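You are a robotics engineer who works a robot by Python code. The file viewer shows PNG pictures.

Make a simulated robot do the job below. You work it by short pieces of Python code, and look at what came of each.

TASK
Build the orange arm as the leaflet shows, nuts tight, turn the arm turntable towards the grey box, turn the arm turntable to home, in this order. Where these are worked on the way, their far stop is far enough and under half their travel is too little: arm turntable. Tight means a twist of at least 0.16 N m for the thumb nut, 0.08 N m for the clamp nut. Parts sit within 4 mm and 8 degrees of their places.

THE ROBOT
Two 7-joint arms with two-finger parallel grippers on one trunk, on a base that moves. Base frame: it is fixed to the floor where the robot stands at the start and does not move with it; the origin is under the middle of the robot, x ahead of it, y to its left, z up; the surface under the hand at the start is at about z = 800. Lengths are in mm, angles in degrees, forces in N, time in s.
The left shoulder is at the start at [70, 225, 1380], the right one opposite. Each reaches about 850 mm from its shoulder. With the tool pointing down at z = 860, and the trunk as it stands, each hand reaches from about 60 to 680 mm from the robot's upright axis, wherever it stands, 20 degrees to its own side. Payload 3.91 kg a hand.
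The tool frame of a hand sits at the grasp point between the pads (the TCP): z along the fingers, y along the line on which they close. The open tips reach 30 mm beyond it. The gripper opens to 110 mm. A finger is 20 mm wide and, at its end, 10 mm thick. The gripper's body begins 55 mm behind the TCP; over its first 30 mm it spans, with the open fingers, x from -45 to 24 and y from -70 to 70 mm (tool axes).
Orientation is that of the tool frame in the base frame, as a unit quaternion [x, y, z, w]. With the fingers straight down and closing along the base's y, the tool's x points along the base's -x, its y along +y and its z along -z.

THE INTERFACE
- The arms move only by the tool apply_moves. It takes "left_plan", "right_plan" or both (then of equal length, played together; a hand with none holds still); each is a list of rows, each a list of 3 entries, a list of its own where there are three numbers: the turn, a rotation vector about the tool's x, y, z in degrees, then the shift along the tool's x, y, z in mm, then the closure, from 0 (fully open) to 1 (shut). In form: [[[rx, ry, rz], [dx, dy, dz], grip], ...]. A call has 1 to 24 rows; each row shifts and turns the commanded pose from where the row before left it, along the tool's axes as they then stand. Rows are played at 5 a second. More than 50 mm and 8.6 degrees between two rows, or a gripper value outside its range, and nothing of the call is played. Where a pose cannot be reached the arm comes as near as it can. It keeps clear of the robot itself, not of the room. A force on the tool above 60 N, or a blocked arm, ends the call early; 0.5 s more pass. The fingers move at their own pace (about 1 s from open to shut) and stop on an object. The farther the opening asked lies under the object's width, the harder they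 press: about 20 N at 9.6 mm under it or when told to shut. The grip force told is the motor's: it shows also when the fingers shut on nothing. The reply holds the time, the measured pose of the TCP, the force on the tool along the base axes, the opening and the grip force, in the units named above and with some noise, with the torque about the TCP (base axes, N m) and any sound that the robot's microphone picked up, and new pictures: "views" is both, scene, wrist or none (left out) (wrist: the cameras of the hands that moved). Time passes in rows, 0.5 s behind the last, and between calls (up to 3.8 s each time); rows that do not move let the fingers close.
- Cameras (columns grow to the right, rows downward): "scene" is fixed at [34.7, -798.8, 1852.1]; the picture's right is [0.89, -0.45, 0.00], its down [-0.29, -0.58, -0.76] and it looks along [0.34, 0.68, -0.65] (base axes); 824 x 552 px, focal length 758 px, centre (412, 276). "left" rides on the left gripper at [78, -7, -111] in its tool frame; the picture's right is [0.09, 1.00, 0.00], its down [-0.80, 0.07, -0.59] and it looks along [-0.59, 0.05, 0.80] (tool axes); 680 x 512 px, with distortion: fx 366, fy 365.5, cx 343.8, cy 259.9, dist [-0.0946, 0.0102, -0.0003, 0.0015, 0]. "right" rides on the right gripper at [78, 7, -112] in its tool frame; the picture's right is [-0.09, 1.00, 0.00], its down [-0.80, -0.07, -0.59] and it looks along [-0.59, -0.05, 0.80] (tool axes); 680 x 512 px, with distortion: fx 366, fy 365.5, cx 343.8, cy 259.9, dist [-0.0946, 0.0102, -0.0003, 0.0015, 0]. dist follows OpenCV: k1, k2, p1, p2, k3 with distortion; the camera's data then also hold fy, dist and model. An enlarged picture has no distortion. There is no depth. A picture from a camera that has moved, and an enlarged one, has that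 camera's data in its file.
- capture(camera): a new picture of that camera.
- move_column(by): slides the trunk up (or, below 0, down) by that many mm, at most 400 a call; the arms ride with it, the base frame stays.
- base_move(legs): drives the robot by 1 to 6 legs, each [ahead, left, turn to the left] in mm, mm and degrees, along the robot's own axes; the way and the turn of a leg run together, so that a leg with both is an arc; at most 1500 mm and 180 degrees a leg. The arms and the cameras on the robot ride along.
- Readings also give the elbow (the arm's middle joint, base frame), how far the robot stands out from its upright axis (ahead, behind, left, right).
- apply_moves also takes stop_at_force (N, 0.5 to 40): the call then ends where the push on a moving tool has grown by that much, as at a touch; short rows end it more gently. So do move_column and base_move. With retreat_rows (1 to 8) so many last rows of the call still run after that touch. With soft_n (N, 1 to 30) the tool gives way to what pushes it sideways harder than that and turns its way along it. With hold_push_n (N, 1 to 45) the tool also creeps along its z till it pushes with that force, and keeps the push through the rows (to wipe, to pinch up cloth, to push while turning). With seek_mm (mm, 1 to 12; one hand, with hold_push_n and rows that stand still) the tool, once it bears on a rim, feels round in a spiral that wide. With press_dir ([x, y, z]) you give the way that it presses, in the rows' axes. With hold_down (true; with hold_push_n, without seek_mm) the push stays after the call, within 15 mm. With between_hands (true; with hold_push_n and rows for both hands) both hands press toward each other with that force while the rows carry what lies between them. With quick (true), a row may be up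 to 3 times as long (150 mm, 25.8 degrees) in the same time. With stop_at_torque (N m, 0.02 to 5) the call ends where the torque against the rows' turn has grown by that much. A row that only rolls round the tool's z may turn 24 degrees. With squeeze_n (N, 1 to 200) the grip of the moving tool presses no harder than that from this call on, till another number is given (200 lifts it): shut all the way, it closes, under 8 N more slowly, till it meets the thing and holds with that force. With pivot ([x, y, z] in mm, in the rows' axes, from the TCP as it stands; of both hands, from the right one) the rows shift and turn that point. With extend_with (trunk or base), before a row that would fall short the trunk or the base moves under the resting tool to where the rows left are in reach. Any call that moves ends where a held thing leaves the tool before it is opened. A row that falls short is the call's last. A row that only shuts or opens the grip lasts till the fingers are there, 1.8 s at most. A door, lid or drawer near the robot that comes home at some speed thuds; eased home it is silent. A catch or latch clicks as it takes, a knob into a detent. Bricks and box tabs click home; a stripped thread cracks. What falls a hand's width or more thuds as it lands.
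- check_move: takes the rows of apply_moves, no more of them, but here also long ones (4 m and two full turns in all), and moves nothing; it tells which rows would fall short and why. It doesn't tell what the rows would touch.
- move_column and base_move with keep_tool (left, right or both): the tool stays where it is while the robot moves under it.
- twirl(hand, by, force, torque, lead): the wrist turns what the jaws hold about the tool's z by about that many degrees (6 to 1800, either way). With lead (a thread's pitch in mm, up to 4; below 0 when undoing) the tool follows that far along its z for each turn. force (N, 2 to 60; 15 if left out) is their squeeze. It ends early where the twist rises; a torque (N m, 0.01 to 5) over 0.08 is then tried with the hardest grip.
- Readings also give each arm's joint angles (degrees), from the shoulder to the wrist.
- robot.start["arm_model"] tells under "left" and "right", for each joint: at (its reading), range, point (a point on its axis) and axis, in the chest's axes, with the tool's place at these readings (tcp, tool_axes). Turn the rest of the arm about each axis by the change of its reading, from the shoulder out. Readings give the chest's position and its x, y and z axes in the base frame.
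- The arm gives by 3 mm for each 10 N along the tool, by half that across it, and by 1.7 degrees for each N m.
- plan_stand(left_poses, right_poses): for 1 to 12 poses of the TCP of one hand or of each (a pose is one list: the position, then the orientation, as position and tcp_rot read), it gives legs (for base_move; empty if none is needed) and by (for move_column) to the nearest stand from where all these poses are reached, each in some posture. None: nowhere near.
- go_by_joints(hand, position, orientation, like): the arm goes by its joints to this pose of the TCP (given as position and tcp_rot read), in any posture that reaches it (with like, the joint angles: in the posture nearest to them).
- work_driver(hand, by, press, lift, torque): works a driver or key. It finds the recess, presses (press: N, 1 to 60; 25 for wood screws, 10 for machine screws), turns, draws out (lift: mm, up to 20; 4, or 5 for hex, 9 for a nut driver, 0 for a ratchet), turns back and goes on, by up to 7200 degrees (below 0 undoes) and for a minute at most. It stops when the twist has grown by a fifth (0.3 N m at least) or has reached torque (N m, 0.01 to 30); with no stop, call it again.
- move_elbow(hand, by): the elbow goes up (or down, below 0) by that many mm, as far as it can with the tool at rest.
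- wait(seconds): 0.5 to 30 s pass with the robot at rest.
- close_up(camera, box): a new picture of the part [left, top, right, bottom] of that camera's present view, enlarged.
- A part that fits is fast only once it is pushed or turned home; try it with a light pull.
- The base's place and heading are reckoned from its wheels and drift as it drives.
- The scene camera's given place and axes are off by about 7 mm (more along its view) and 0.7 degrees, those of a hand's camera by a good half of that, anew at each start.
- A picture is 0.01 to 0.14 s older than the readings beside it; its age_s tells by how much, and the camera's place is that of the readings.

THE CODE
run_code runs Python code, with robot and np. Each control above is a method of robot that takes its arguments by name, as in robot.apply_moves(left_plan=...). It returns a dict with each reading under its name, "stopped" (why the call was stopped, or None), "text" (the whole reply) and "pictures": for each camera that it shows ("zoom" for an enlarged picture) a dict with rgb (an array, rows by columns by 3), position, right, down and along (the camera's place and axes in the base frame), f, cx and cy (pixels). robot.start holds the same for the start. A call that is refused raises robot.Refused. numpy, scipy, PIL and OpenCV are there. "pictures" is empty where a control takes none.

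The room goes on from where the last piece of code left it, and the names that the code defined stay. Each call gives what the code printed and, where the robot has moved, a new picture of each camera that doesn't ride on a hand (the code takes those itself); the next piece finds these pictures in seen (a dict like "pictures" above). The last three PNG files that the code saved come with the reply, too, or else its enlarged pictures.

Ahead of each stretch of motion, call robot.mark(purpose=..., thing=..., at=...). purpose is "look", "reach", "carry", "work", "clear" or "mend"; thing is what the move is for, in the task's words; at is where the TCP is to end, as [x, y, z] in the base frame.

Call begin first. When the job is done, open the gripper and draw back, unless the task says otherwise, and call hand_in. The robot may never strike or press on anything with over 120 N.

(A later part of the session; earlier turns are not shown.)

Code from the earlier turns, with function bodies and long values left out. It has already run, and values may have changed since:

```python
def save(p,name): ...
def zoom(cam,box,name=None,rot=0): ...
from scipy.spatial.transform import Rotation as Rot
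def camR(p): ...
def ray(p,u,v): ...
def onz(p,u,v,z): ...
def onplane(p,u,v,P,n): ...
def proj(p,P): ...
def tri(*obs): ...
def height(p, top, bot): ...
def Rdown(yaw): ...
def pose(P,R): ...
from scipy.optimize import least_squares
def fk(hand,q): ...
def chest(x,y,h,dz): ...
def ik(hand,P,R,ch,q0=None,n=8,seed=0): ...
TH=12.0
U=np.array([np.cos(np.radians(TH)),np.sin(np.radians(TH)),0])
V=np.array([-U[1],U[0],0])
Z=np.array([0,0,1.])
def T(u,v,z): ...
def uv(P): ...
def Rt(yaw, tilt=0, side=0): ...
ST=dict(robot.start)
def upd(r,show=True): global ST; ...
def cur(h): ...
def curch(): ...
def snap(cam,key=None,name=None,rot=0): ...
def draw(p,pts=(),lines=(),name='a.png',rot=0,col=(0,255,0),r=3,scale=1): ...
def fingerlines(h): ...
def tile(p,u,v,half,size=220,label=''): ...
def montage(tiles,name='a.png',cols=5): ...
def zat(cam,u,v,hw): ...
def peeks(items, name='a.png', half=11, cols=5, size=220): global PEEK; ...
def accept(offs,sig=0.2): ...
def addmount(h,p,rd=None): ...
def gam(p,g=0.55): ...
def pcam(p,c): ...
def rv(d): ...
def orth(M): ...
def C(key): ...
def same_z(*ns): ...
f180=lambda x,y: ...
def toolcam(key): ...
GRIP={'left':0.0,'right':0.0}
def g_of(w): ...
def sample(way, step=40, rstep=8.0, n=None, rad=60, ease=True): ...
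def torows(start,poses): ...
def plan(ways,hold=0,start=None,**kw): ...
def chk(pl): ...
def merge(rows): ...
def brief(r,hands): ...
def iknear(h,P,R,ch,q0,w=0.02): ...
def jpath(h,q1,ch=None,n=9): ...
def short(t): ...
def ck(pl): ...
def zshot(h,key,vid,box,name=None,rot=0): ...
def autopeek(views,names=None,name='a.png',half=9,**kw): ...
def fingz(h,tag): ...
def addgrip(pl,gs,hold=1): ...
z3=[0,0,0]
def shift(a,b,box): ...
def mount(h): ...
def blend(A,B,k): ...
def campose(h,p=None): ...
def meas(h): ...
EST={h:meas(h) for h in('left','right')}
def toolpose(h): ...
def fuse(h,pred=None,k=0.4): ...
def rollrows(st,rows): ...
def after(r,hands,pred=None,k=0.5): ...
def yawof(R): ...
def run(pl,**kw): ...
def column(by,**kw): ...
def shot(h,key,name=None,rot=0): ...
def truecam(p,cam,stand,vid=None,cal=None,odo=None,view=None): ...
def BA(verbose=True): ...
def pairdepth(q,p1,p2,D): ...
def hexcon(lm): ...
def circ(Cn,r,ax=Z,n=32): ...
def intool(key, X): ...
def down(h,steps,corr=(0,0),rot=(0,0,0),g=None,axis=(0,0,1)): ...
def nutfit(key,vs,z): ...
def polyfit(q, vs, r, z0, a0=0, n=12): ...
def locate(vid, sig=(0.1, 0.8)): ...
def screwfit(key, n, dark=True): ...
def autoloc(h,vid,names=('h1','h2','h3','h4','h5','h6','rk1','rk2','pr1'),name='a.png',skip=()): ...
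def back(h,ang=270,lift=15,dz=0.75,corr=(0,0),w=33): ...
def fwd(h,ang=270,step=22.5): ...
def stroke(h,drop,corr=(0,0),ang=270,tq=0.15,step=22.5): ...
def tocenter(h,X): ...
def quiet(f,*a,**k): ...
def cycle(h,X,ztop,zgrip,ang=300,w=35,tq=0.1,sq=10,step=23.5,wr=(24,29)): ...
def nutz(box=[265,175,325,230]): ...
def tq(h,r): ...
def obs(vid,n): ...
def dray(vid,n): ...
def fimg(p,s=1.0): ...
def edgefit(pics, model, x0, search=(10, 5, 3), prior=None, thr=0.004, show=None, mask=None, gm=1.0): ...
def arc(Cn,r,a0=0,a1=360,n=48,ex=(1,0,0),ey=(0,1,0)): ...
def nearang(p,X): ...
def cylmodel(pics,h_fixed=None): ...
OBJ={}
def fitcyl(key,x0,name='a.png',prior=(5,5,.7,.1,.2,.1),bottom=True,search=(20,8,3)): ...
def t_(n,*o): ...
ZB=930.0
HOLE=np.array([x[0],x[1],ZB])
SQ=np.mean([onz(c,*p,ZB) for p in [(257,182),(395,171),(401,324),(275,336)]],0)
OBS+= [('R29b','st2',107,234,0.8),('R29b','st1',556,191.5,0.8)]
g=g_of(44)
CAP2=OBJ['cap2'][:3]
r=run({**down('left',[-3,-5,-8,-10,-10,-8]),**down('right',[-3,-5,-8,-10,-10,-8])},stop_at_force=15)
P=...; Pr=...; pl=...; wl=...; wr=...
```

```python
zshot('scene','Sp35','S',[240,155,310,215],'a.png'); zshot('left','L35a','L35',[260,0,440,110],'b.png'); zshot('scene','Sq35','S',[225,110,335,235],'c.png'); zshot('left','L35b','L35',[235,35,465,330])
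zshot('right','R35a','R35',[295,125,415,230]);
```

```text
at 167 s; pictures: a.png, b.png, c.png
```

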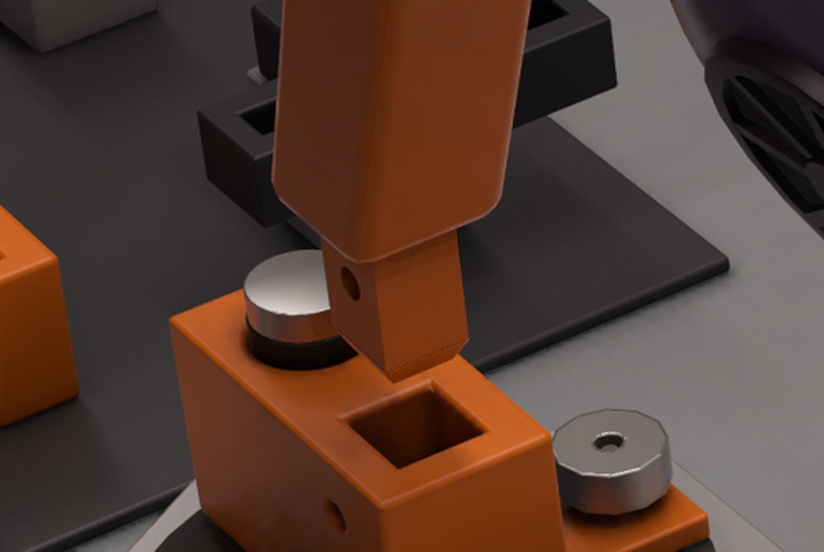

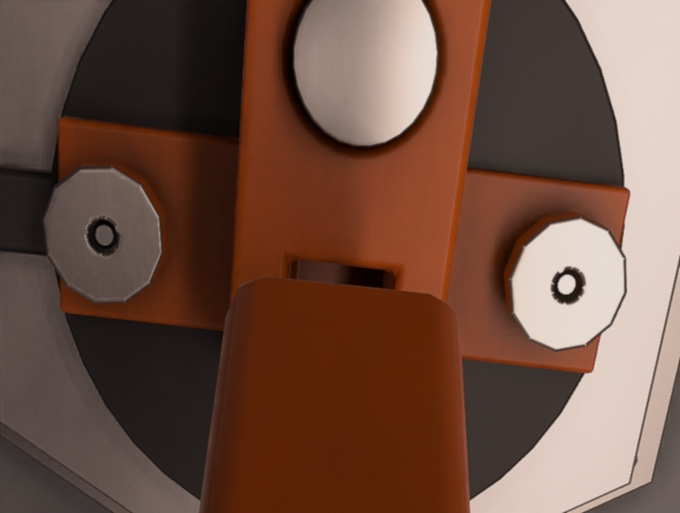

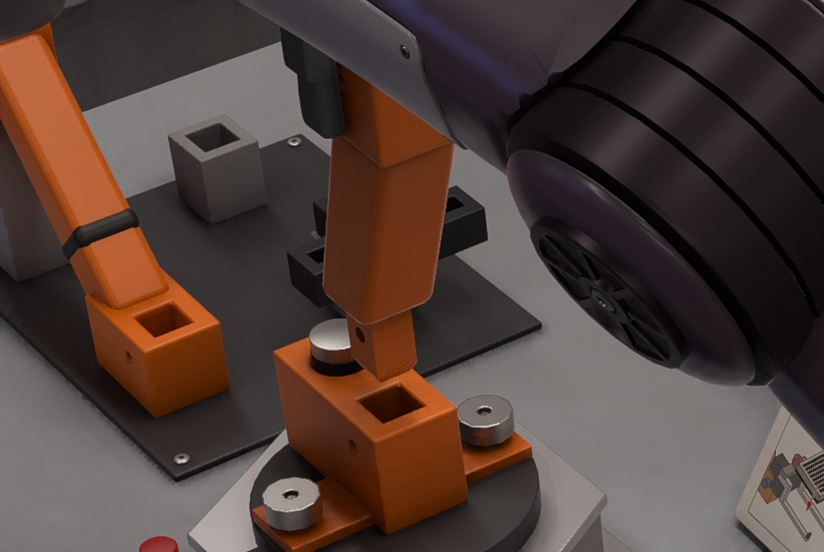

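```python
OBS+= [('L35a','st1',104,236,0.8),('L35a','st2',566.5,285,0.8)]; locate('L35')
s=C('Sp35'); sq=[onz(s,*p,ZB) for p in [(336,420),(432,381),(494,430),(399,471)]]; print('scene socket',uv(np.array(sq)).round(1).tolist(),uv(np.mean(sq,0)))
print('scene studs',uv(onz(s,609,448,895.6)),'block corners',[uv(onz(s,*p,ZB)).round(1).tolist() for p in [(170,320),(381,509),(551,436)]])
s2=C('Sq35'); print('rack socket',[uv(onz(s2,*p,846)).round(1).tolist() for p in [(168,135),(229,114),(259,141),(200,162)]],uv(np.mean([onz(s2,*p,846) for p in[(185,135),(223,122),(241,139),(206,151)]],0)), uv(onz(s2,214,226,804)))
c=C('L35a'); print('link lower end',uv(onz(c,236,278,990)),uv(onz(c,455,297,990)),'socket edge',uv(onz(c,285,255,ZB)),uv(onz(c,405,265,ZB)))
def pegmodel(x):
    u,v,z,s_,tl,yw=x; R=Rot.from_euler('z',TH+yw,degrees=True)*Rot.from_euler('x',tl,degrees=True); o=T(u,v,z); h=s_/2
    ln=lambda a,b,n=14:o+R.apply(np.linspace(a,b,n))
    return [ln([h,-h,3],[h,-h,25]),ln([-h,h,3],[-h,h,22]),ln([-h+2,-h,0],[h-2,-h,0]),ln([-h,-h,3],[-h,-h,22])]
pts=[((386,371),(-1,-1,0)),((469,340),(1,-1,0)),((334,330),(-1,1,0))]
def res(x):
    u,v,z,s_=x; return np.r_[np.concatenate([proj(s,T(u+a*s_/2,v+b*s_/2,z))-p for p,(a,b,_) in pts]),(u-UP)*20]
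for UP in(469.5,470,470.5):
    so=least_squares(res,[469.5,412,955,22]); print(UP,so.x,so.fun.round(1))
x,e,nn=edgefit([s],pegmodel,np.r_[so.x,0,0],prior=[.1,3,3,1,3,.3],search=(6,4,3),thr=0.002,show='a.png'); print(x,e,nn)
print(uv(EST['left'][0]),intool('L35',SQ))
```

```text
view [-0.02  0.06 -0.01 -0.28  0.26 -0.38] res [-0.4  0.3  0.8 -0.1 -0.7 -0.3]
scene socket [[458.2, 427.0, 930.0], [483.4, 426.5, 930.0], [484.0, 400.8, 930.0], [458.8, 400.6, 930.0]] [471.11 413.72 930.  ]
scene studs [524.23 421.64 895.6 ] block corners [[449.3, 486.4, 930.0], [448.0, 390.6, 930.0], [492.8, 390.5, 930.0]]
rack socket [[568.0, 836.7, 846.0], [607.2, 835.4, 846.0], [605.4, 797.4, 846.0], [567.6, 798.4, 846.0]] [587.57 818.24 846.  ] [568.22 796.29 804.  ]
link lower end [450.81 427.44 990.  ] [488.64 428.   990.  ] socket edge [458.09 424.9  930.  ] [483.39 425.37 930.  ]
469.5 [469.5  410.76 957.29  21.72] [-0.6  1.9 -0.3 -2.1  0.8  0.2 -0. ]
470 [470.   411.75 956.55  21.74] [-0.6  1.9 -0.3 -2.1  0.8  0.2  0. ]
470.5 [470.5  412.74 955.82  21.76] [-0.6  1.9 -0.3 -2.1  0.8  0.2  0. ]
[470.5  413.06 956.16  21.94   1.57   1.46] 0.15 61
[ 469.98  379.82 1135.87] [ 32.35  -0.06 205.39]
at 167 s; pictures: a.png
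```

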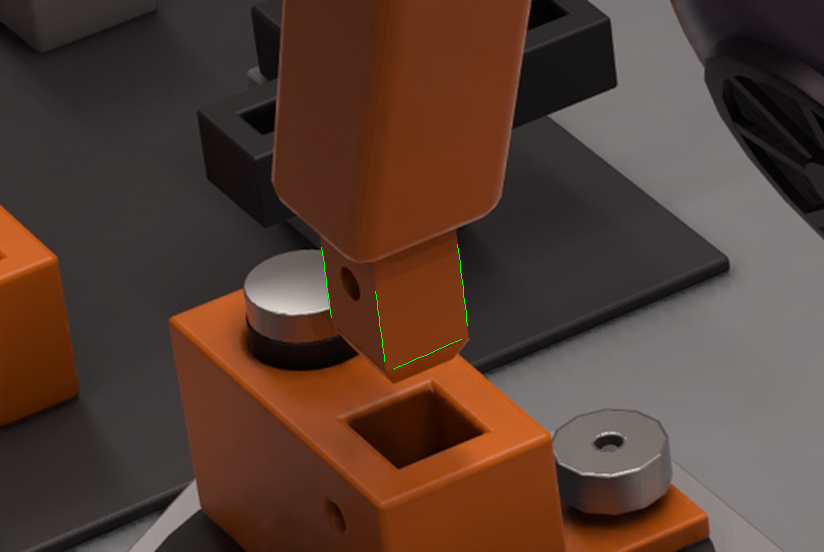

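```python
ZB=931.0; HOLE[2]=ZB; SQ=T(470,411.9,ZB)
pics=[C('R35a')]; x,e,nn=edgefit(pics,cylmodel(pics),OBJ['cap2'],prior=[5,5,.5,.1,.2,.1],search=(20,8,3),show='c.png'); ct=intool('R35',x[:3]); print(uv(x[:3]),x[3:],e,ct)
def about(pose_,piv,rotvec):
    Q=Rot.from_rotvec(rotvec,degrees=True); return piv+Q.apply(pose_[0]-piv),Q*pose_[1]
P,R=EST['left']; tip=T(470,412,953); P2,R2=about((P,R),tip,-1.1*U)
pl=plan({'left':[(P2-6*Z+0.3*U,R2),(P2-18*Z+0.3*U,R2)]},n=4,rad=1)
d=ct[2]-14; pl.update(down('right',[d*.3,d*.35,d*.25,d*.1],corr=ct[:2],g=g_of(50)))
robot.mark(purpose='carry',thing='upper arm (left hand); right hand reaches for a cap',at=T(469.5,383,1076).tolist())
run(addgrip(pl,{},1))
zshot('scene','Sp36','S',[240,155,310,215],'a.png')
shot('right','R36'); zshot('right','R36a','R36',[280,165,425,300]); xc=fitcyl('R36a',[0,0,14,17.8,19.7,17.9],name='b.png')
```

```text
[ 415.39 -276.66  819.73] [17.76 19.8  17.93] 0.33 [-2.11  1.77 66.17]
t=168.5 stopped=None
 left: uv=[ 470.1  383.3 1118.2] F=[-0.8, -1.1, -1.3] M=[0.01, 0.0, -0.01] w=46.0 gf=20.1 q=[101.8, 11.8, -110.0, 123.0, -68.1, -0.4, 109.6] elbow=[ 535.  647. 1488.]
 right: uv=[ 414.3 -277.7  834.7] F=[-1.2, 0.4, 0.9] M=[-0.02, 0.0, -0.03] w=49.6 gf=0.1 q=[44.9, 68.1, -122.3, 48.2, -15.4, 25.2, -63.3] elbow=[ 323. -116. 1332.] 
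 chest [ 176.  379. 1432.] ["left joints allow a turn about the tool's z of: [290.0, -60.0]", "right joints allow a turn about the tool's z of: [360.0, -120.0]", 'stops so far: 1, the hardest at 83 N']
  est left [ 470.1  383.5 1118.5] yaw -77.9 z [0.006, -0.02, -1.0]
  est right [ 415.2 -276.7  833.9] yaw 170.2 z [0.003, 0.001, -1.0]
cyl [ 0.14 -0.49 14.04 17.77 19.72 17.91] 0.3 78
at 168 s; pictures: scene, c.png, a.png, b.png
```

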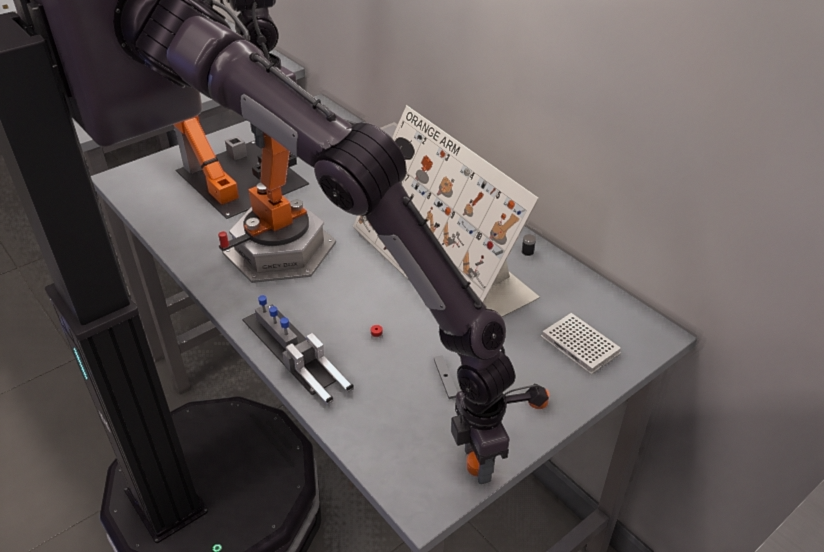

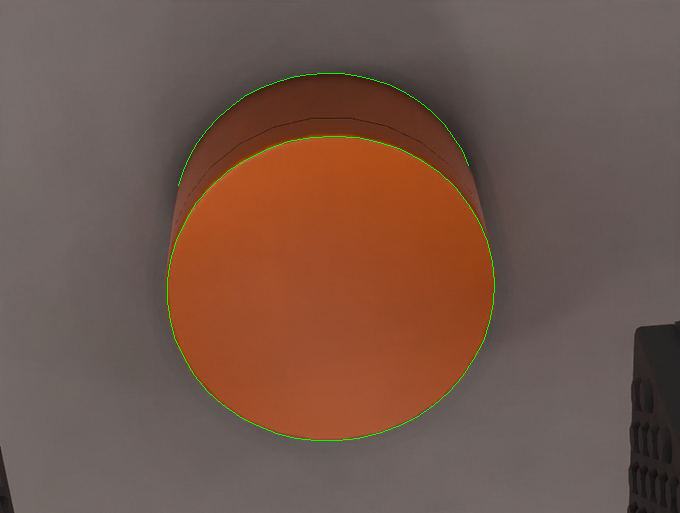

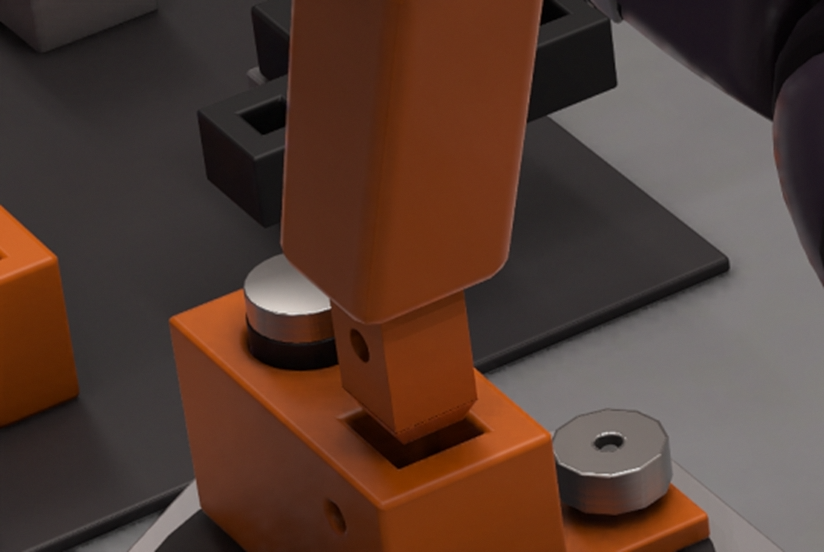

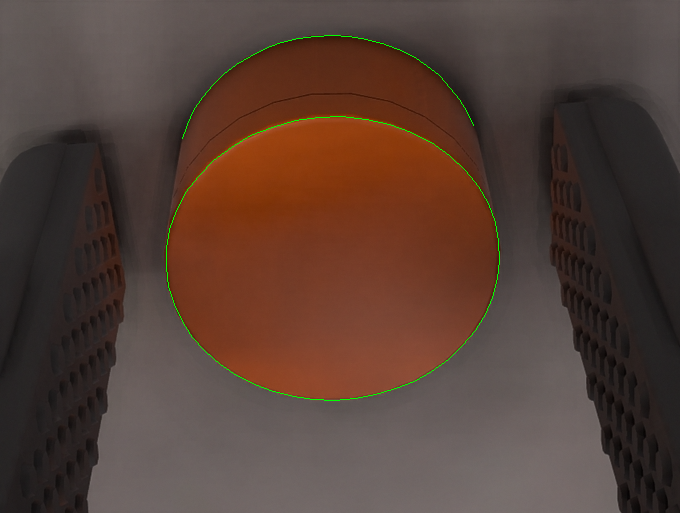

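```python
def wmove(h,steps,dirv=-Z,corr=(0,0,0),g=None):
    R=EST[h][1]; g=GRIP[h] if g is None else g
    return {h+'_plan':[[z3,R.inv().apply(np.asarray(dirv)*s+(np.asarray(corr,float) if i==0 else 0)).tolist(),float(g)] for i,s in enumerate(steps)]}
steps=[2,1.5,1.5,1.5,1.5,2,3,4,4,4,4,4,3,2,1.5,1.5,1.5,1.5,1]
pl=wmove('left',steps); pl['right_plan']=[[z3,[0.1,-0.4,0],GRIP['right']]]+[[z3,z3,1.0]]*(len(steps)-1)
r=run(pl,stop_at_force=8)
zshot('scene','Sp37','S',[240,155,310,215],'a.png'); shot('left','L37'); zshot('left','L37a','L37',[235,35,465,330],'b.png')
shot('right','R37'); zshot('right','R37a','R37',[280,165,425,300]); xc=fitcyl('R37a',xc,name=None)
```

```text
t=172.5 stopped=None
 left: uv=[ 470.   383.1 1076.1] F=[-1.2, 0.8, 1.8] M=[0.04, 0.12, 0.0] w=46.0 gf=19.9 q=[96.7, 10.1, -114.7, 119.0, -65.3, -5.7, 106.7] elbow=[ 541.  641. 1458.]
 right: uv=[ 414.5 -277.8  834.8] F=[-0.2, 0.3, 1.8] M=[0.02, 0.01, -0.02] w=35.2 gf=20.2 q=[44.8, 68.0, -122.2, 47.9, -15.4, 25.4, -63.3] elbow=[ 323. -116. 1332.] 
 chest [ 175.  380. 1432.] ["left joints allow a turn about the tool's z of: [270.0, -70.0]", "right joints allow a turn about the tool's z of: [360.0, -120.0]", 'stops so far: 1, the hardest at 83 N']
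  est left [ 470.2  383.6 1074.9] yaw -77.9 z [0.005, -0.017, -1.0]
  est right [ 415.3 -276.7  834.1] yaw 170.2 z [0.003, 0.003, -1.0]
cyl [-0.36 -0.4  14.11 17.74 19.73 17.91] 0.3 78
at 172 s; pictures: scene, a.png, b.png
```

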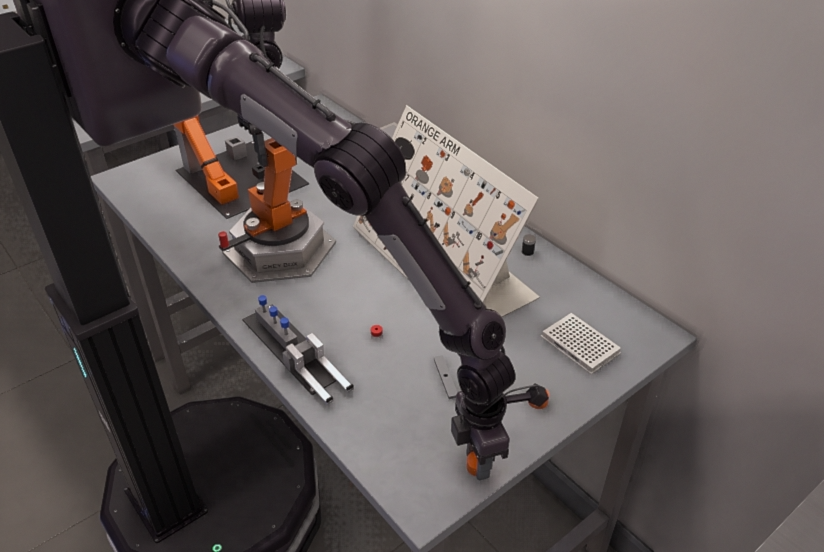

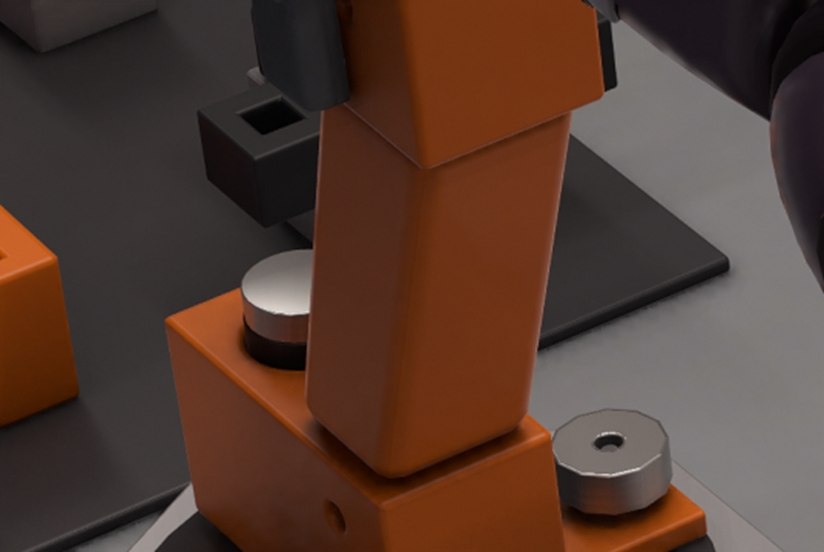

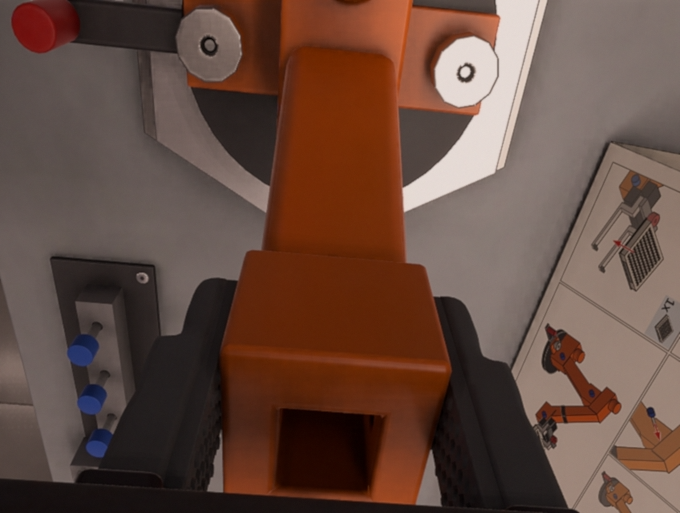

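```python
robot.mark(purpose='work',thing='upper arm',at=T(470,383.5,1074).tolist())
r=run(wmove('left',[0.7]*6),stop_at_force=6)
zshot('scene','Sp38','S',[250,185,295,225],'a.png'); shot('left','L38'); zshot('left','L38a','L38',[235,35,465,330],'b.png');
```

```text
t=173.7 stopped=stopped in row 4 (left hand): the force on the tool changed by as much as was asked; the commanded pose now lies on the row's line, as far along as the tool got
 left: uv=[ 469.8  383.2 1075.7] F=[-0.9, 0.6, -1.4] M=[-0.02, -0.05, -0.01] w=46.0 gf=19.9 q=[96.6, 10.1, -114.6, 119.1, -65.3, -5.9, 106.7] elbow=[ 541.  642. 1460.] 
 chest [ 176.  380. 1432.] ["left joints allow a turn about the tool's z of: [280.0, -70.0]", 'stops so far: 1, the hardest at 83 N', "stopped in row 4 (left hand): the force on the tool changed by as much as was asked; the commanded pose now lies on the row's line, as far along as the tool got"]
  est left [ 470.2  383.8 1075.9] yaw -77.9 z [0.005, -0.015, -1.0]
at 174 s; pictures: scene, a.png, b.png
```

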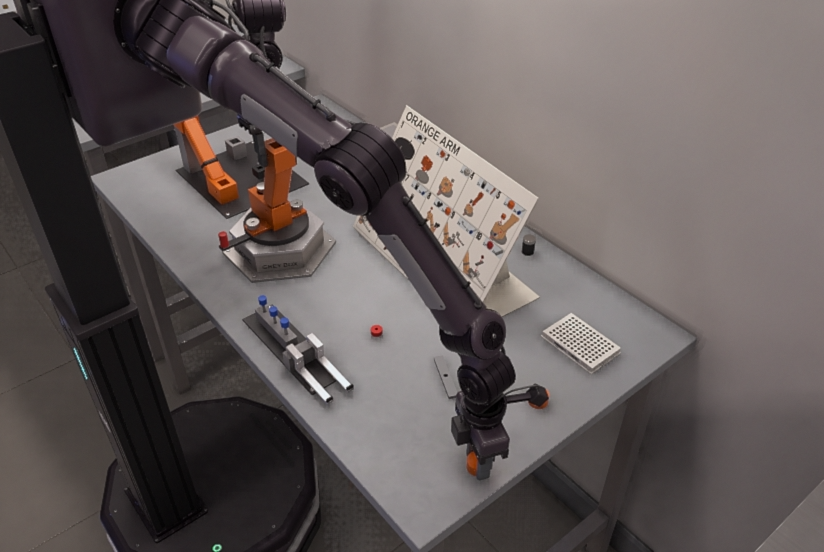

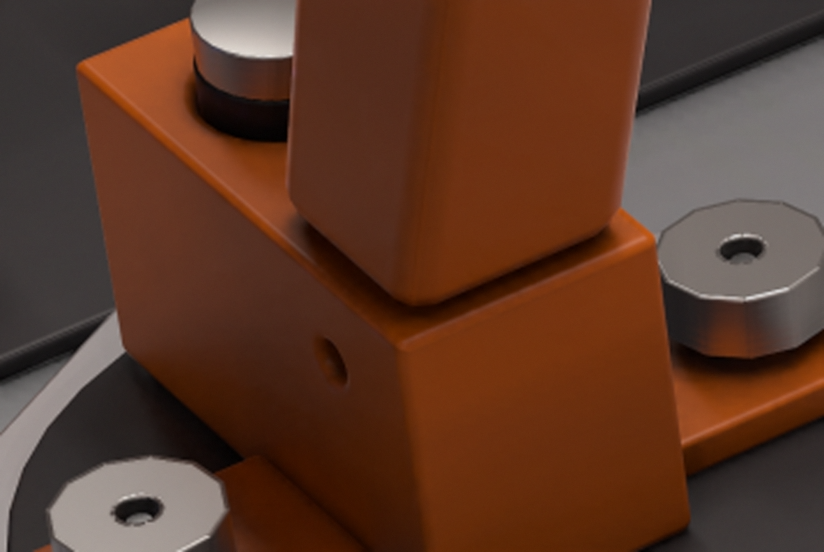

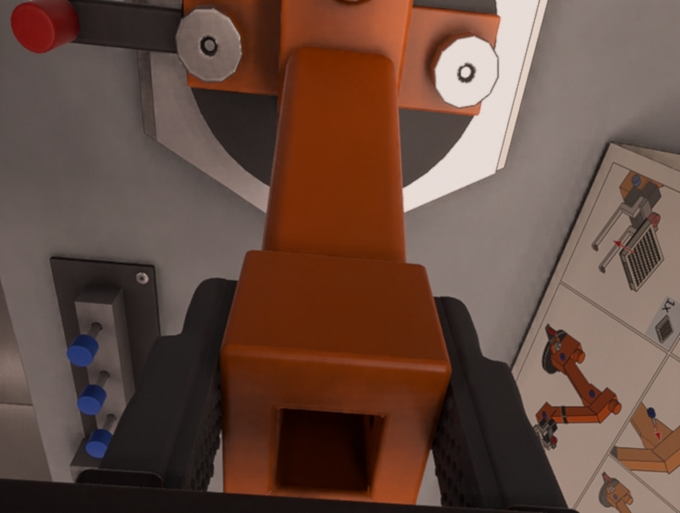

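```python
print('peg hole',uv(onplane(C('Sp36'),360,345,T(459,0,0),U))-[0,0,42.4],'block hole',uv(onplane(C('Sp36'),335,517,T(447,0,0),U)),uv(onplane(C('Sp38'),331,360,T(447,0,0),U)))
zshot('scene','Spin','S',[238,285,318,350],'a.png'); zshot('left','L38p','L38',[185,150,265,280])
```

```text
peg hole [459.   411.03 916.34] block hole [447.   412.09 916.24] [447.   412.01 916.57]
at 174 s; pictures: a.png
```

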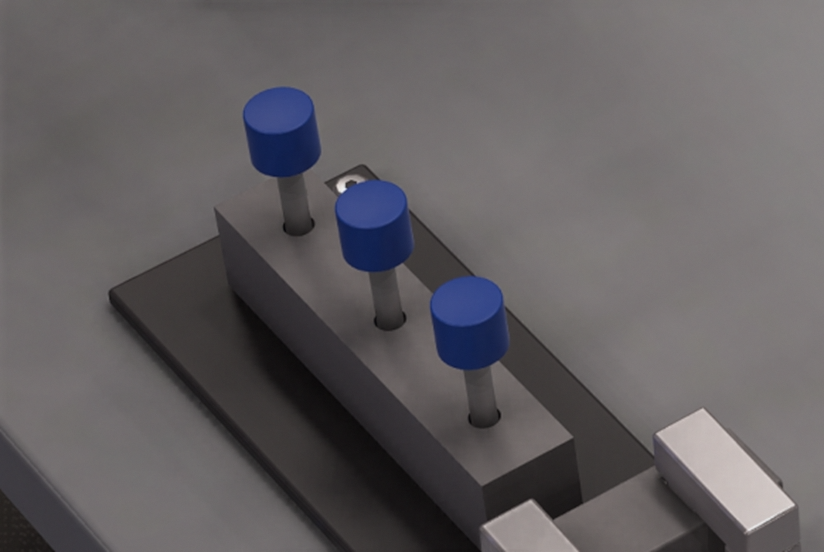

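```python
sp,ra=C('Spin'),C('R3a'); PIN=[]
for ps,pr,hs,hr in [((279,108),(104,144),(298,225),(210,141)),((372,202),(289,271),(389,319),(369,256)),((467,299),(453,384),(484,416),(513,358))]:
    X,e=tri((sp,*ps),(ra,*pr)); pics=[sp,ra]
    x,e2,nn=edgefit(pics,cylmodel(pics),np.r_[X,7,13,7],search=(6,4,3),show='a.png'); PIN.append(x)
    print(uv(x[:3]),x[3:],e,e2,'hole',uv(tri((sp,*hs),(ra,*hr))[0]))
print('shaft dia',np.linalg.norm(onplane(sp,468,385,PIN[2][:3],V)-onplane(sp,493,380,PIN[2][:3],V)))
def pinpick(P,psi,th,s): # tool z has heading psi, th from straight down
    return Rt(psi-180,th) if s<0 and False else (Rt(psi+180,th) if False else None)
def Rpin(axis_dir,lean_dir,th,s):
    a=np.asarray(axis_dir,float); l_=np.asarray(lean_dir,float); c,sn=np.cos(np.radians(th)),np.sin(np.radians(th))
    z=a*c+l_*sn; x=s*(a*sn-l_*c); return Rot.from_matrix(np.c_[x,np.cross(z,x),z])
def hv(d): return np.array([np.cos(np.radians(d+TH)),np.sin(np.radians(d+TH)),0])
ch=curch()
for du in (0,-120):
  c_=(ch[0]+du*U,ch[1]); print('du',du)
  for h in('left','right'):
    for s in(-1,1):
        out=[]
        for n,P in [('p1',T(425,412,932)),('p2',T(425,367,1087)),('p3',T(425,190,970))]:
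            e,m,q,pts=ik(h,P,Rpin(U,-Z,60,s),c_,n=5); out.append(f'{n} e{e:.0f} m{m:.0f} {q.round().astype(int).tolist()}')
        print(' ',h,s,' | '.join(out))
```

```text
[324.33 236.81 865.15] [ 7.92 13.57  7.73] [0.1, 0.1] 0.55 hole [324.38 236.86 829.46]
[324.27 196.68 865.23] [ 7.94 13.67  7.69] [0.1, 0.1] 0.46 hole [324.15 196.82 829.64]
[324.18 156.57 865.23] [ 7.91 13.59  7.73] [0.0, 0.0] 0.44 hole [324.26 156.81 829.54]
shaft dia 6.619161836280278
du 0
  left -1 p1 e0 m24 [-32, 9, -52, 110, 59, -40, -9] | p2 e0 m9 [39, 26, -102, 132, 14, -105, 88] | p3 e0 m15 [29, -7, -100, 85, 3, -92, 97]
  left 1 p1 e0 m30 [46, 26, -114, 113, -33, -81, -35] | p2 e0 m9 [27, 27, -88, 132, -9, -105, -83] | p3 e0 m15 [29, -7, -97, 85, -14, -92, -69]
  right -1 p1 e0 m28 [34, 16, -118, 103, 45, -86, 71] | p2 e0 m9 [17, 29, -77, 134, -26, -105, 104] | p3 e0 m13 [9, 64, -92, 130, 47, -57, 49]
  right 1 p1 e0 m28 [36, 17, -104, 104, -31, -86, -46] | p2 e0 m9 [17, 29, -77, 134, -27, -105, -76] | p3 e0 m13 [36, 63, -121, 130, 48, -61, -119]
du -120
  left -1 p1 e0 m40 [7, 25, -70, 103, 37, -67, 37] | p2 e0 m18 [21, 23, -67, 121, 1, -96, 69] | p3 e0 m15 [30, -7, -86, 75, 4, -82, 82]
  left 1 p1 e0 m39 [33, 33, -89, 104, -11, -71, -80] | p2 e0 m17 [12, 17, -53, 120, -35, -97, -91] | p3 e0 m14 [33, -8, -84, 75, -15, -82, -81]
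  right -1 p1 e0 m39 [20, 17, -83, 94, 32, -74, 52] | p2 e0 m19 [18, 26, -65, 124, 1, -95, 67] | p3 e0 m23 [14, 60, -65, 120, -12, -59, 88]
  right 1 p1 e0 m38 [34, 19, -89, 95, -19, -76, -74] | p2 e0 m18 [11, 21, -53, 123, -28, -96, -97] | p3 e0 m23 [55, 60, -107, 120, -18, -56, -67]
at 174 s; pictures: a.png
```

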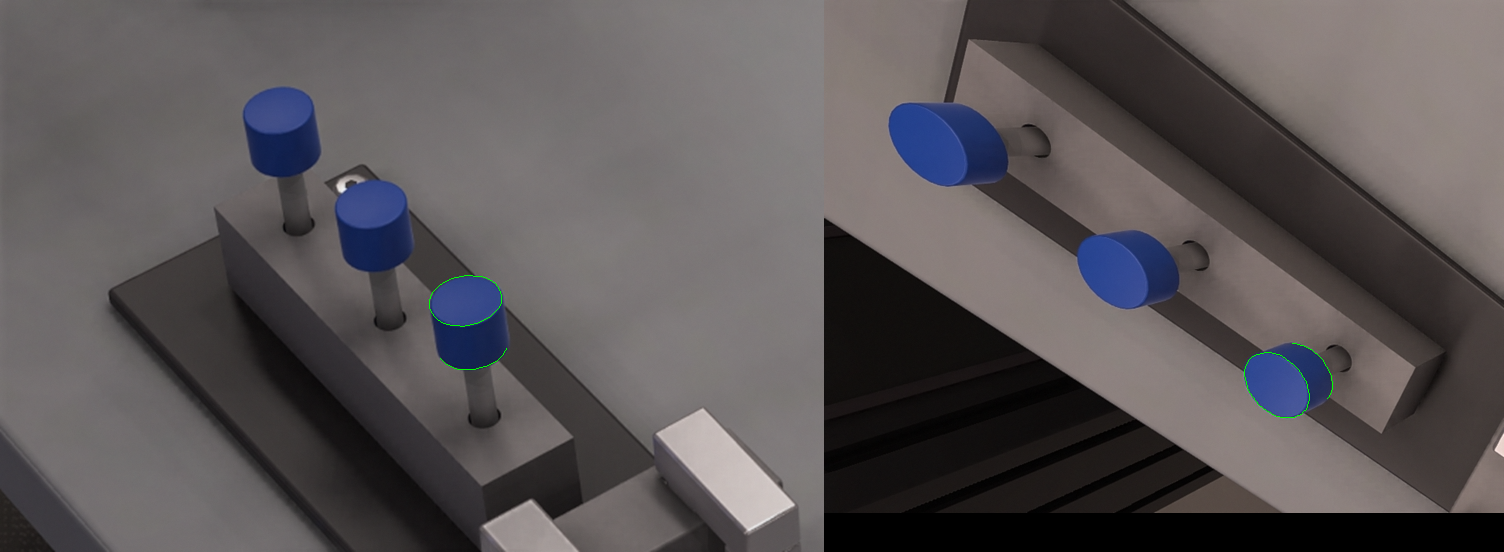

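```python
TH_P=60
def pin_tcp(top,axis,R,depth=7.0,tipz=21.0,x=0.0):
    # TCP so that the head's middle lies at tool (x,0,tipz)
    return np.asarray(top)+np.asarray(axis)*depth-R.apply([x,0,tipz])
def simpath(h,way,q0=None,ch=None,step=60,rstep=12,show=1):
    ch=ch or curch(); q=np.array(q0 if q0 is not None else ST[h+'_joint angles'],float); out=[]
    for i,(p,r_,g) in enumerate(sample(way,step=step,rstep=rstep,ease=False)):
        e,q,pts=iknear(h,p,r_,ch,q,w=0.01); out.append((e,q.copy(),pts))
    print('   max err',round(max(o[0] for o in out),1),'end',q.round(),'elbow',uv(out[-1][2][3]).round(),'j5',uv(out[-1][2][4]).round()); return q
P,R=EST['left']; Rins=Rpin(U,-Z,TH_P,-1); Pins=pin_tcp(T(447-14,412,916.3),U,Rins)
for lean in(-90,-70,-50):
    Rp=Rpin(-Z,hv(lean),TH_P,-1); Pp=pin_tcp(PIN[0][:3],-Z,Rp); print('lean',lean,uv(Pp),yawof(Rp))
    w1=[(P+60*Z,),(T(400,400,1130),Rt(-150)),(T(330,370,1020),Rt(140,25)),(Pp-Rp.apply([0,0,50]),Rp),(Pp,)]
    w2=[(Pp+45*Z,),(T(340,330,960),Rt(60,20)),(Pins-60*U,Rins),(Pins,)]
    ck(plan({'left':w1},rad=30)); ck(plan({'left':w1+w2},rad=30))
```

```text
lean -90 [324.33 254.99 868.65] 102.0
29 left hand would fall short: row 12, 13, 14, 15, 16, 17, 18, 19, 20, 21, 22, 23, 24 (row 12: the arm would meet the robot's body; short by 11.0 mm and 6.0 degrees; another posture of the arm reaches the last pose
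47 left hand would fall short: row 8, 9, 10, 11, 12, 13, 14, 15, 16, 17, 18, 19, 21 (row 8: the arm would meet the robot's body; short by 29.0 mm and 16.0 degrees; another posture of the arm reaches the last pose
lean -70 [318.11 253.9  868.65] 122.0
27 left hand would fall short: row 13, 14, 15, 16, 17, 18, 19, 20, 21, 22, 23, 24 (row 13: the arm would meet the robot's body; short by 29.0 mm and 16.0 degrees; another posture of the arm reaches the last pose
48 left hand would fall short: row 8, 9, 10, 11, 12, 13, 14, 15, 16, 17, 18, 19, 20 (row 8: the arm would meet the robot's body; short by 26.0 mm and 15.0 degrees; another posture of the arm reaches the last pose
lean -50 [312.64 250.74 868.65] 142.0
27 left hand would fall short: row 13, 14, 15, 16, 17, 18, 19, 20, 21, 22, 23, 24 (row 13: the arm would meet the robot's body; short by 25.0 mm and 14.0 degrees; another posture of the arm reaches the last pose
49 left hand would fall short: row 7, 8, 9, 10, 11, 12, 13, 14, 15, 16, 17, 18, 19, 20 (row 7: the arm would meet the robot's body; short by 14.0 mm and 8.0 degrees; another posture of the arm reaches the last pose
at 174 s; pictures: scene
```

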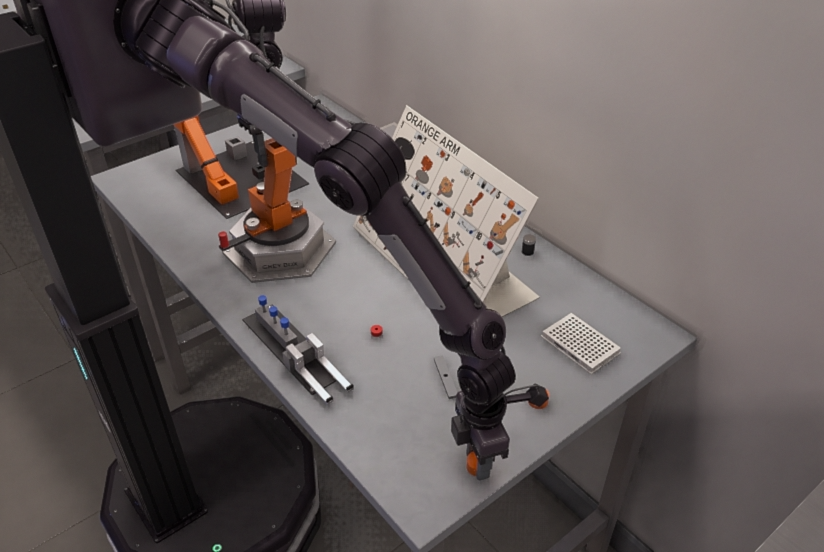

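```python
robot.mark(purpose='clear',thing='upper arm',at=(EST['left'][0]+50*Z).tolist())
run({'left_plan':[[z3,z3,g_of(64)]]})
P,R=EST['left']; Pr,Rr=EST['right']
MOT=T(469.6,459.3,946)
wl=[(P+62*Z,),(T(520,600,1130),Rt(-78)),(T(600,825,1060),)]
wr=[(Pr+70*Z,),(T(520,20,1010),Rt(-140)),(T(590,330,1020),Rt(-85)),(T(560,459,1020),Rt(-78)),(MOT+Z*(34+30),)]
pl=plan({'left':wl,'right':wr},rad=45,step=46,hold=0); 
n=len(pl['left_plan'])
# let the left hand clear early
pl['left_plan']=plan({'left':wl},rad=45,n=16)['left_plan']; pl['left_plan']+=[[z3,z3,GRIP['left']]]*(n-16)
print(n,max(np.linalg.norm(r_[1]) for r_ in pl['right_plan']),max(np.linalg.norm(r_[0]) for r_ in pl['right_plan']))
if ck(pl):
    robot.mark(purpose='carry',thing='cap (right hand); left hand reaches towards the forearm',at=(MOT+Z*19).tolist())
    run(pl); autoloc('right','R39',name='c.png'); snap('right',name='a.png'); shot('left','L39','b.png')
```

```text
t=174.5 stopped=None
 left: uv=[ 469.4  382.4 1075.2] F=[0.1, -0.5, -0.4] M=[0.03, -0.03, -0.01] w=63.9 gf=0.1 q=[96.5, 10.1, -114.7, 119.1, -65.3, -6.0, 106.8] elbow=[ 541.  642. 1460.] 
 chest [ 176.  380. 1432.] ["left joints allow a turn about the tool's z of: [280.0, -70.0]", 'stops so far: 1, the hardest at 83 N']
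  est left [ 470.   383.4 1075.7] yaw -77.9 z [0.004, -0.015, -1.0]
22 44.92390050618884 7.770779201836074
22 every row is in reach
t=180.1 stopped=None
 left: uv=[ 599.6  823.  1058.9] F=[0.8, 0.4, 0.3] M=[-0.01, 0.01, -0.01] w=63.9 gf=0.1 q=[102.1, 74.0, -125.3, 95.0, -65.7, 1.5, 20.6] elbow=[ 342.  891. 1443.]
 right: uv=[ 469.7  459.1 1009.4] F=[-0.5, -0.4, -0.8] M=[-0.01, -0.01, 0.01] w=35.2 gf=20.4 q=[79.4, -4.0, -111.4, 96.9, -70.7, -13.3, -79.6] elbow=[ 530.  194. 1370.] 
 chest [ 177.  386. 1433.] ["left joints allow a turn about the tool's z of: [190.0, -150.0]", "right joints allow a turn about the tool's z of: [250.0, -110.0]", 'stops so far: 1, the hardest at 83 N']
  est left [ 600.   824.  1059.3] yaw -78.0 z [0.003, -0.003, -1.0]
  est right [ 469.8  459.2 1009.5] yaw -77.9 z [0.001, -0.0, -1.0]
view [ 0.04  0.01  0.04 -0.1   0.38 -0.24] res [ 0.3  0.2 -0.1 -0.  -0.2 -0.2]
at 180 s; pictures: scene, c.png, a.png, b.png
```

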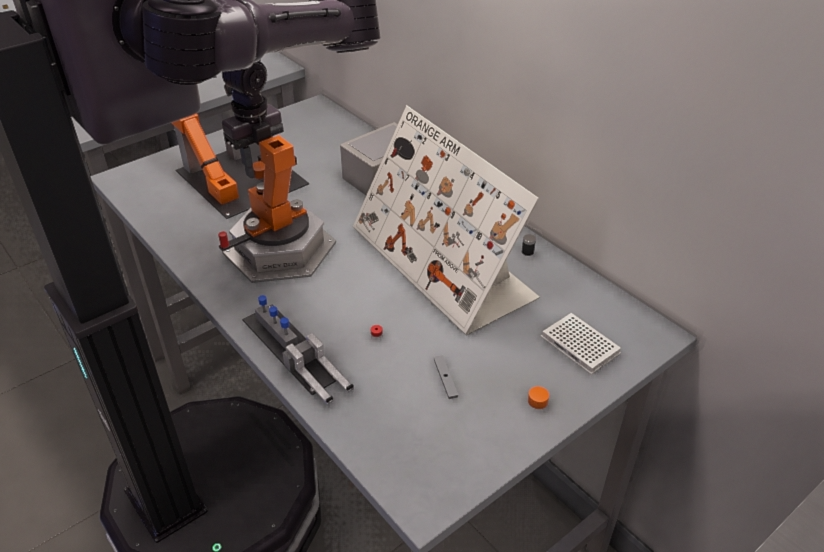

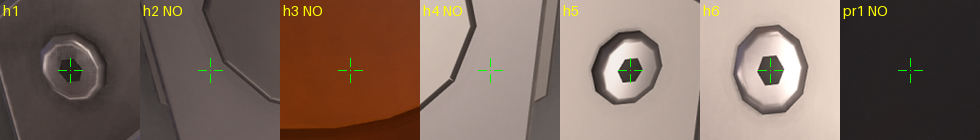

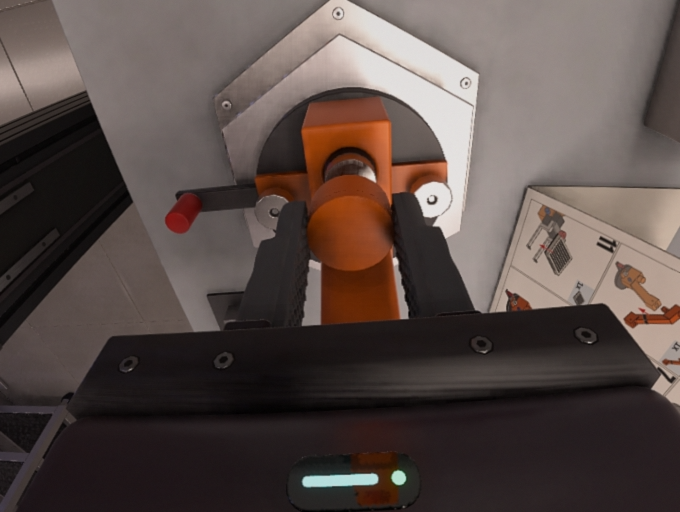

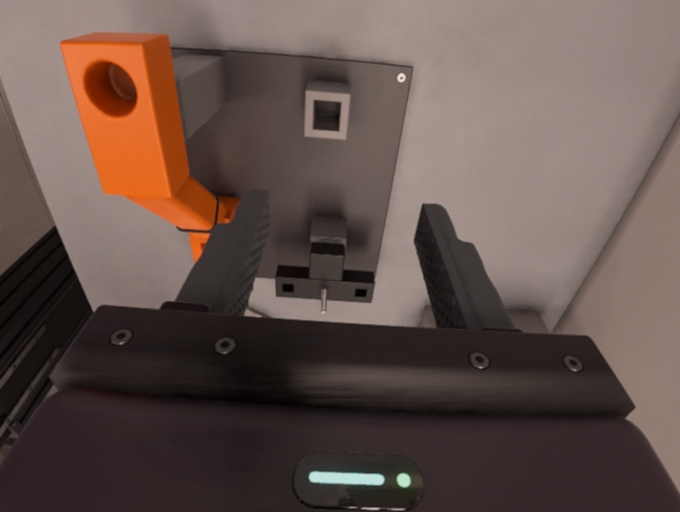

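```python
zshot('right','R39a','R39',[275,115,425,280]); zshot('scene','Sc39','S',[235,125,315,215],'b.png')
zshot('left','L39a','L39',[45,20,265,275]); zshot('left','L39b','L39',[260,205,390,320],'c.png')
xc=fitcyl('R39a',xc,name=None,search=(6,3))
pics=[C('R39a')]; a=nearang(pics[0],MOT)
x,e,nn=edgefit(pics,lambda x:[arc(x[:3],13.3,a-65,a+65,30),arc([x[0],x[1],x[2]-8.2],14,a-60,a+60,30)],MOT,prior=[2,2,.3],search=(8,4,3),show='a.png'); print(uv(x),e,intool('R39',x)); MOT=x
```

```text
cyl [-0.23 -0.48 14.16 17.75 19.72 17.89] 0.31 77
[470.27 458.89 946.  ] 0.48 [-0.82  0.41 63.25]
at 180 s; pictures: b.png, c.png, a.png
```

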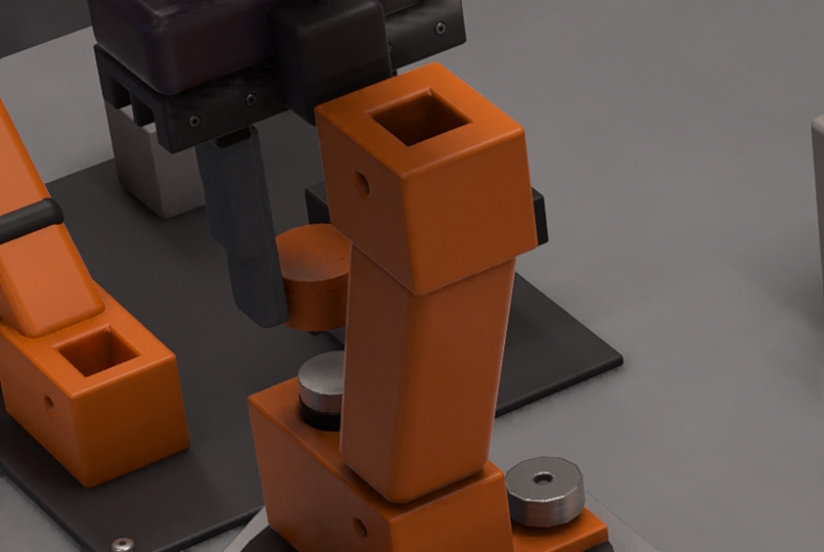

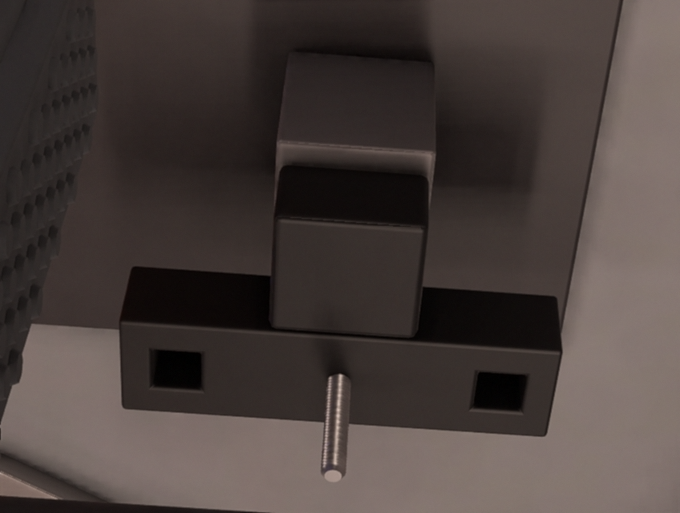

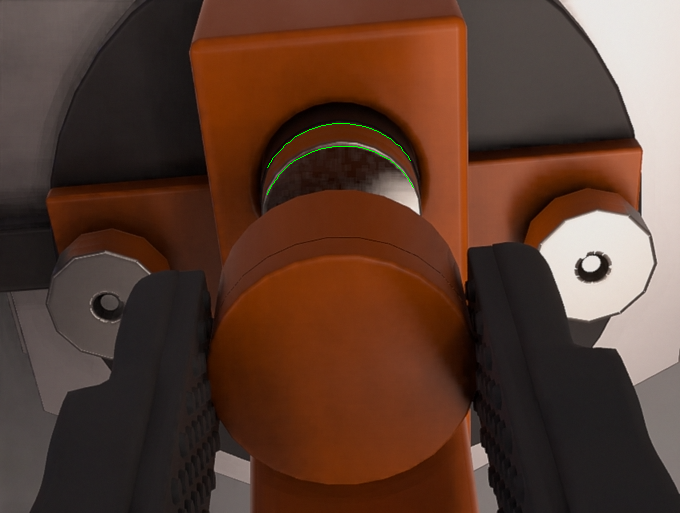

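```python
MOT=MOT+0.35*V
run(addgrip(down('right',[7,8,6,3,1.5],corr=(-0.2,0.85)),{},1))
autoloc('right','R40',['h1','h5','h6'],name=None); m_=intool('R40',MOT); print(m_)
corr=(m_[0]-xc[0],m_[1]-xc[1]); print(corr)
if np.hypot(*corr)<3:
    r=run(down('right',[0.5,1.5,1.5,1.5,1.5,1.5,2,2.5,2.5,2,1.5,1.5,1,1],corr=corr),stop_at_force=7)
shot('right','R41'); zshot('right','R41a','R41',[275,115,425,280],'a.png'); zshot('scene','Sc41','S',[240,170,290,215],'b.png');
```

```text
t=181.3 stopped=None
 right: uv=[468.4 457.5 985.1] F=[0.2, -0.5, -0.2] M=[0.01, -0.02, -0.02] w=35.2 gf=20.5 q=[77.1, -4.5, -114.0, 93.9, -67.9, -14.7, -82.0] elbow=[ 527.  198. 1355.] 
 chest [ 177.  387. 1433.] ["right joints allow a turn about the tool's z of: [260.0, -100.0]", 'stops so far: 1, the hardest at 83 N']
  est right [470.6 458.5 984.1] yaw -77.9 z [0.002, -0.001, -1.0]
view [ 0.01  0.02  0.01 -0.18  0.18  0.23] res [-0.   0.2 -0.1  0.1  0.  -0.3]
[ 0.52 -0.2  38.31]
(np.float64(0.7497539127967681), np.float64(0.27813077288843235))
t=184.5 stopped=stopped in row 13 (right hand): the force on the tool changed by as much as was asked; the commanded pose now lies on the row's line, as far along as the tool got
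 right: uv=[470.5 459.7 965.1] F=[-0.9, -0.9, -2.0] M=[0.0, 0.04, 0.03] w=35.2 gf=19.8 q=[75.2, -5.4, -115.7, 90.7, -65.9, -15.0, -84.1] elbow=[ 526.  204. 1349.] 
 chest [ 176.  386. 1433.] ["right joints allow a turn about the tool's z of: [270.0, -100.0]", 'heard: snap', 'stops so far: 1, the hardest at 83 N', "stopped in row 13 (right hand): the force on the tool changed by as much as was asked; the commanded pose now lies on the row's line, as far along as the tool got"]
  est right [470.4 459.9 965.2] yaw -77.9 z [-0.005, -0.002, -1.0]
at 184 s; pictures: scene, a.png, b.png
```

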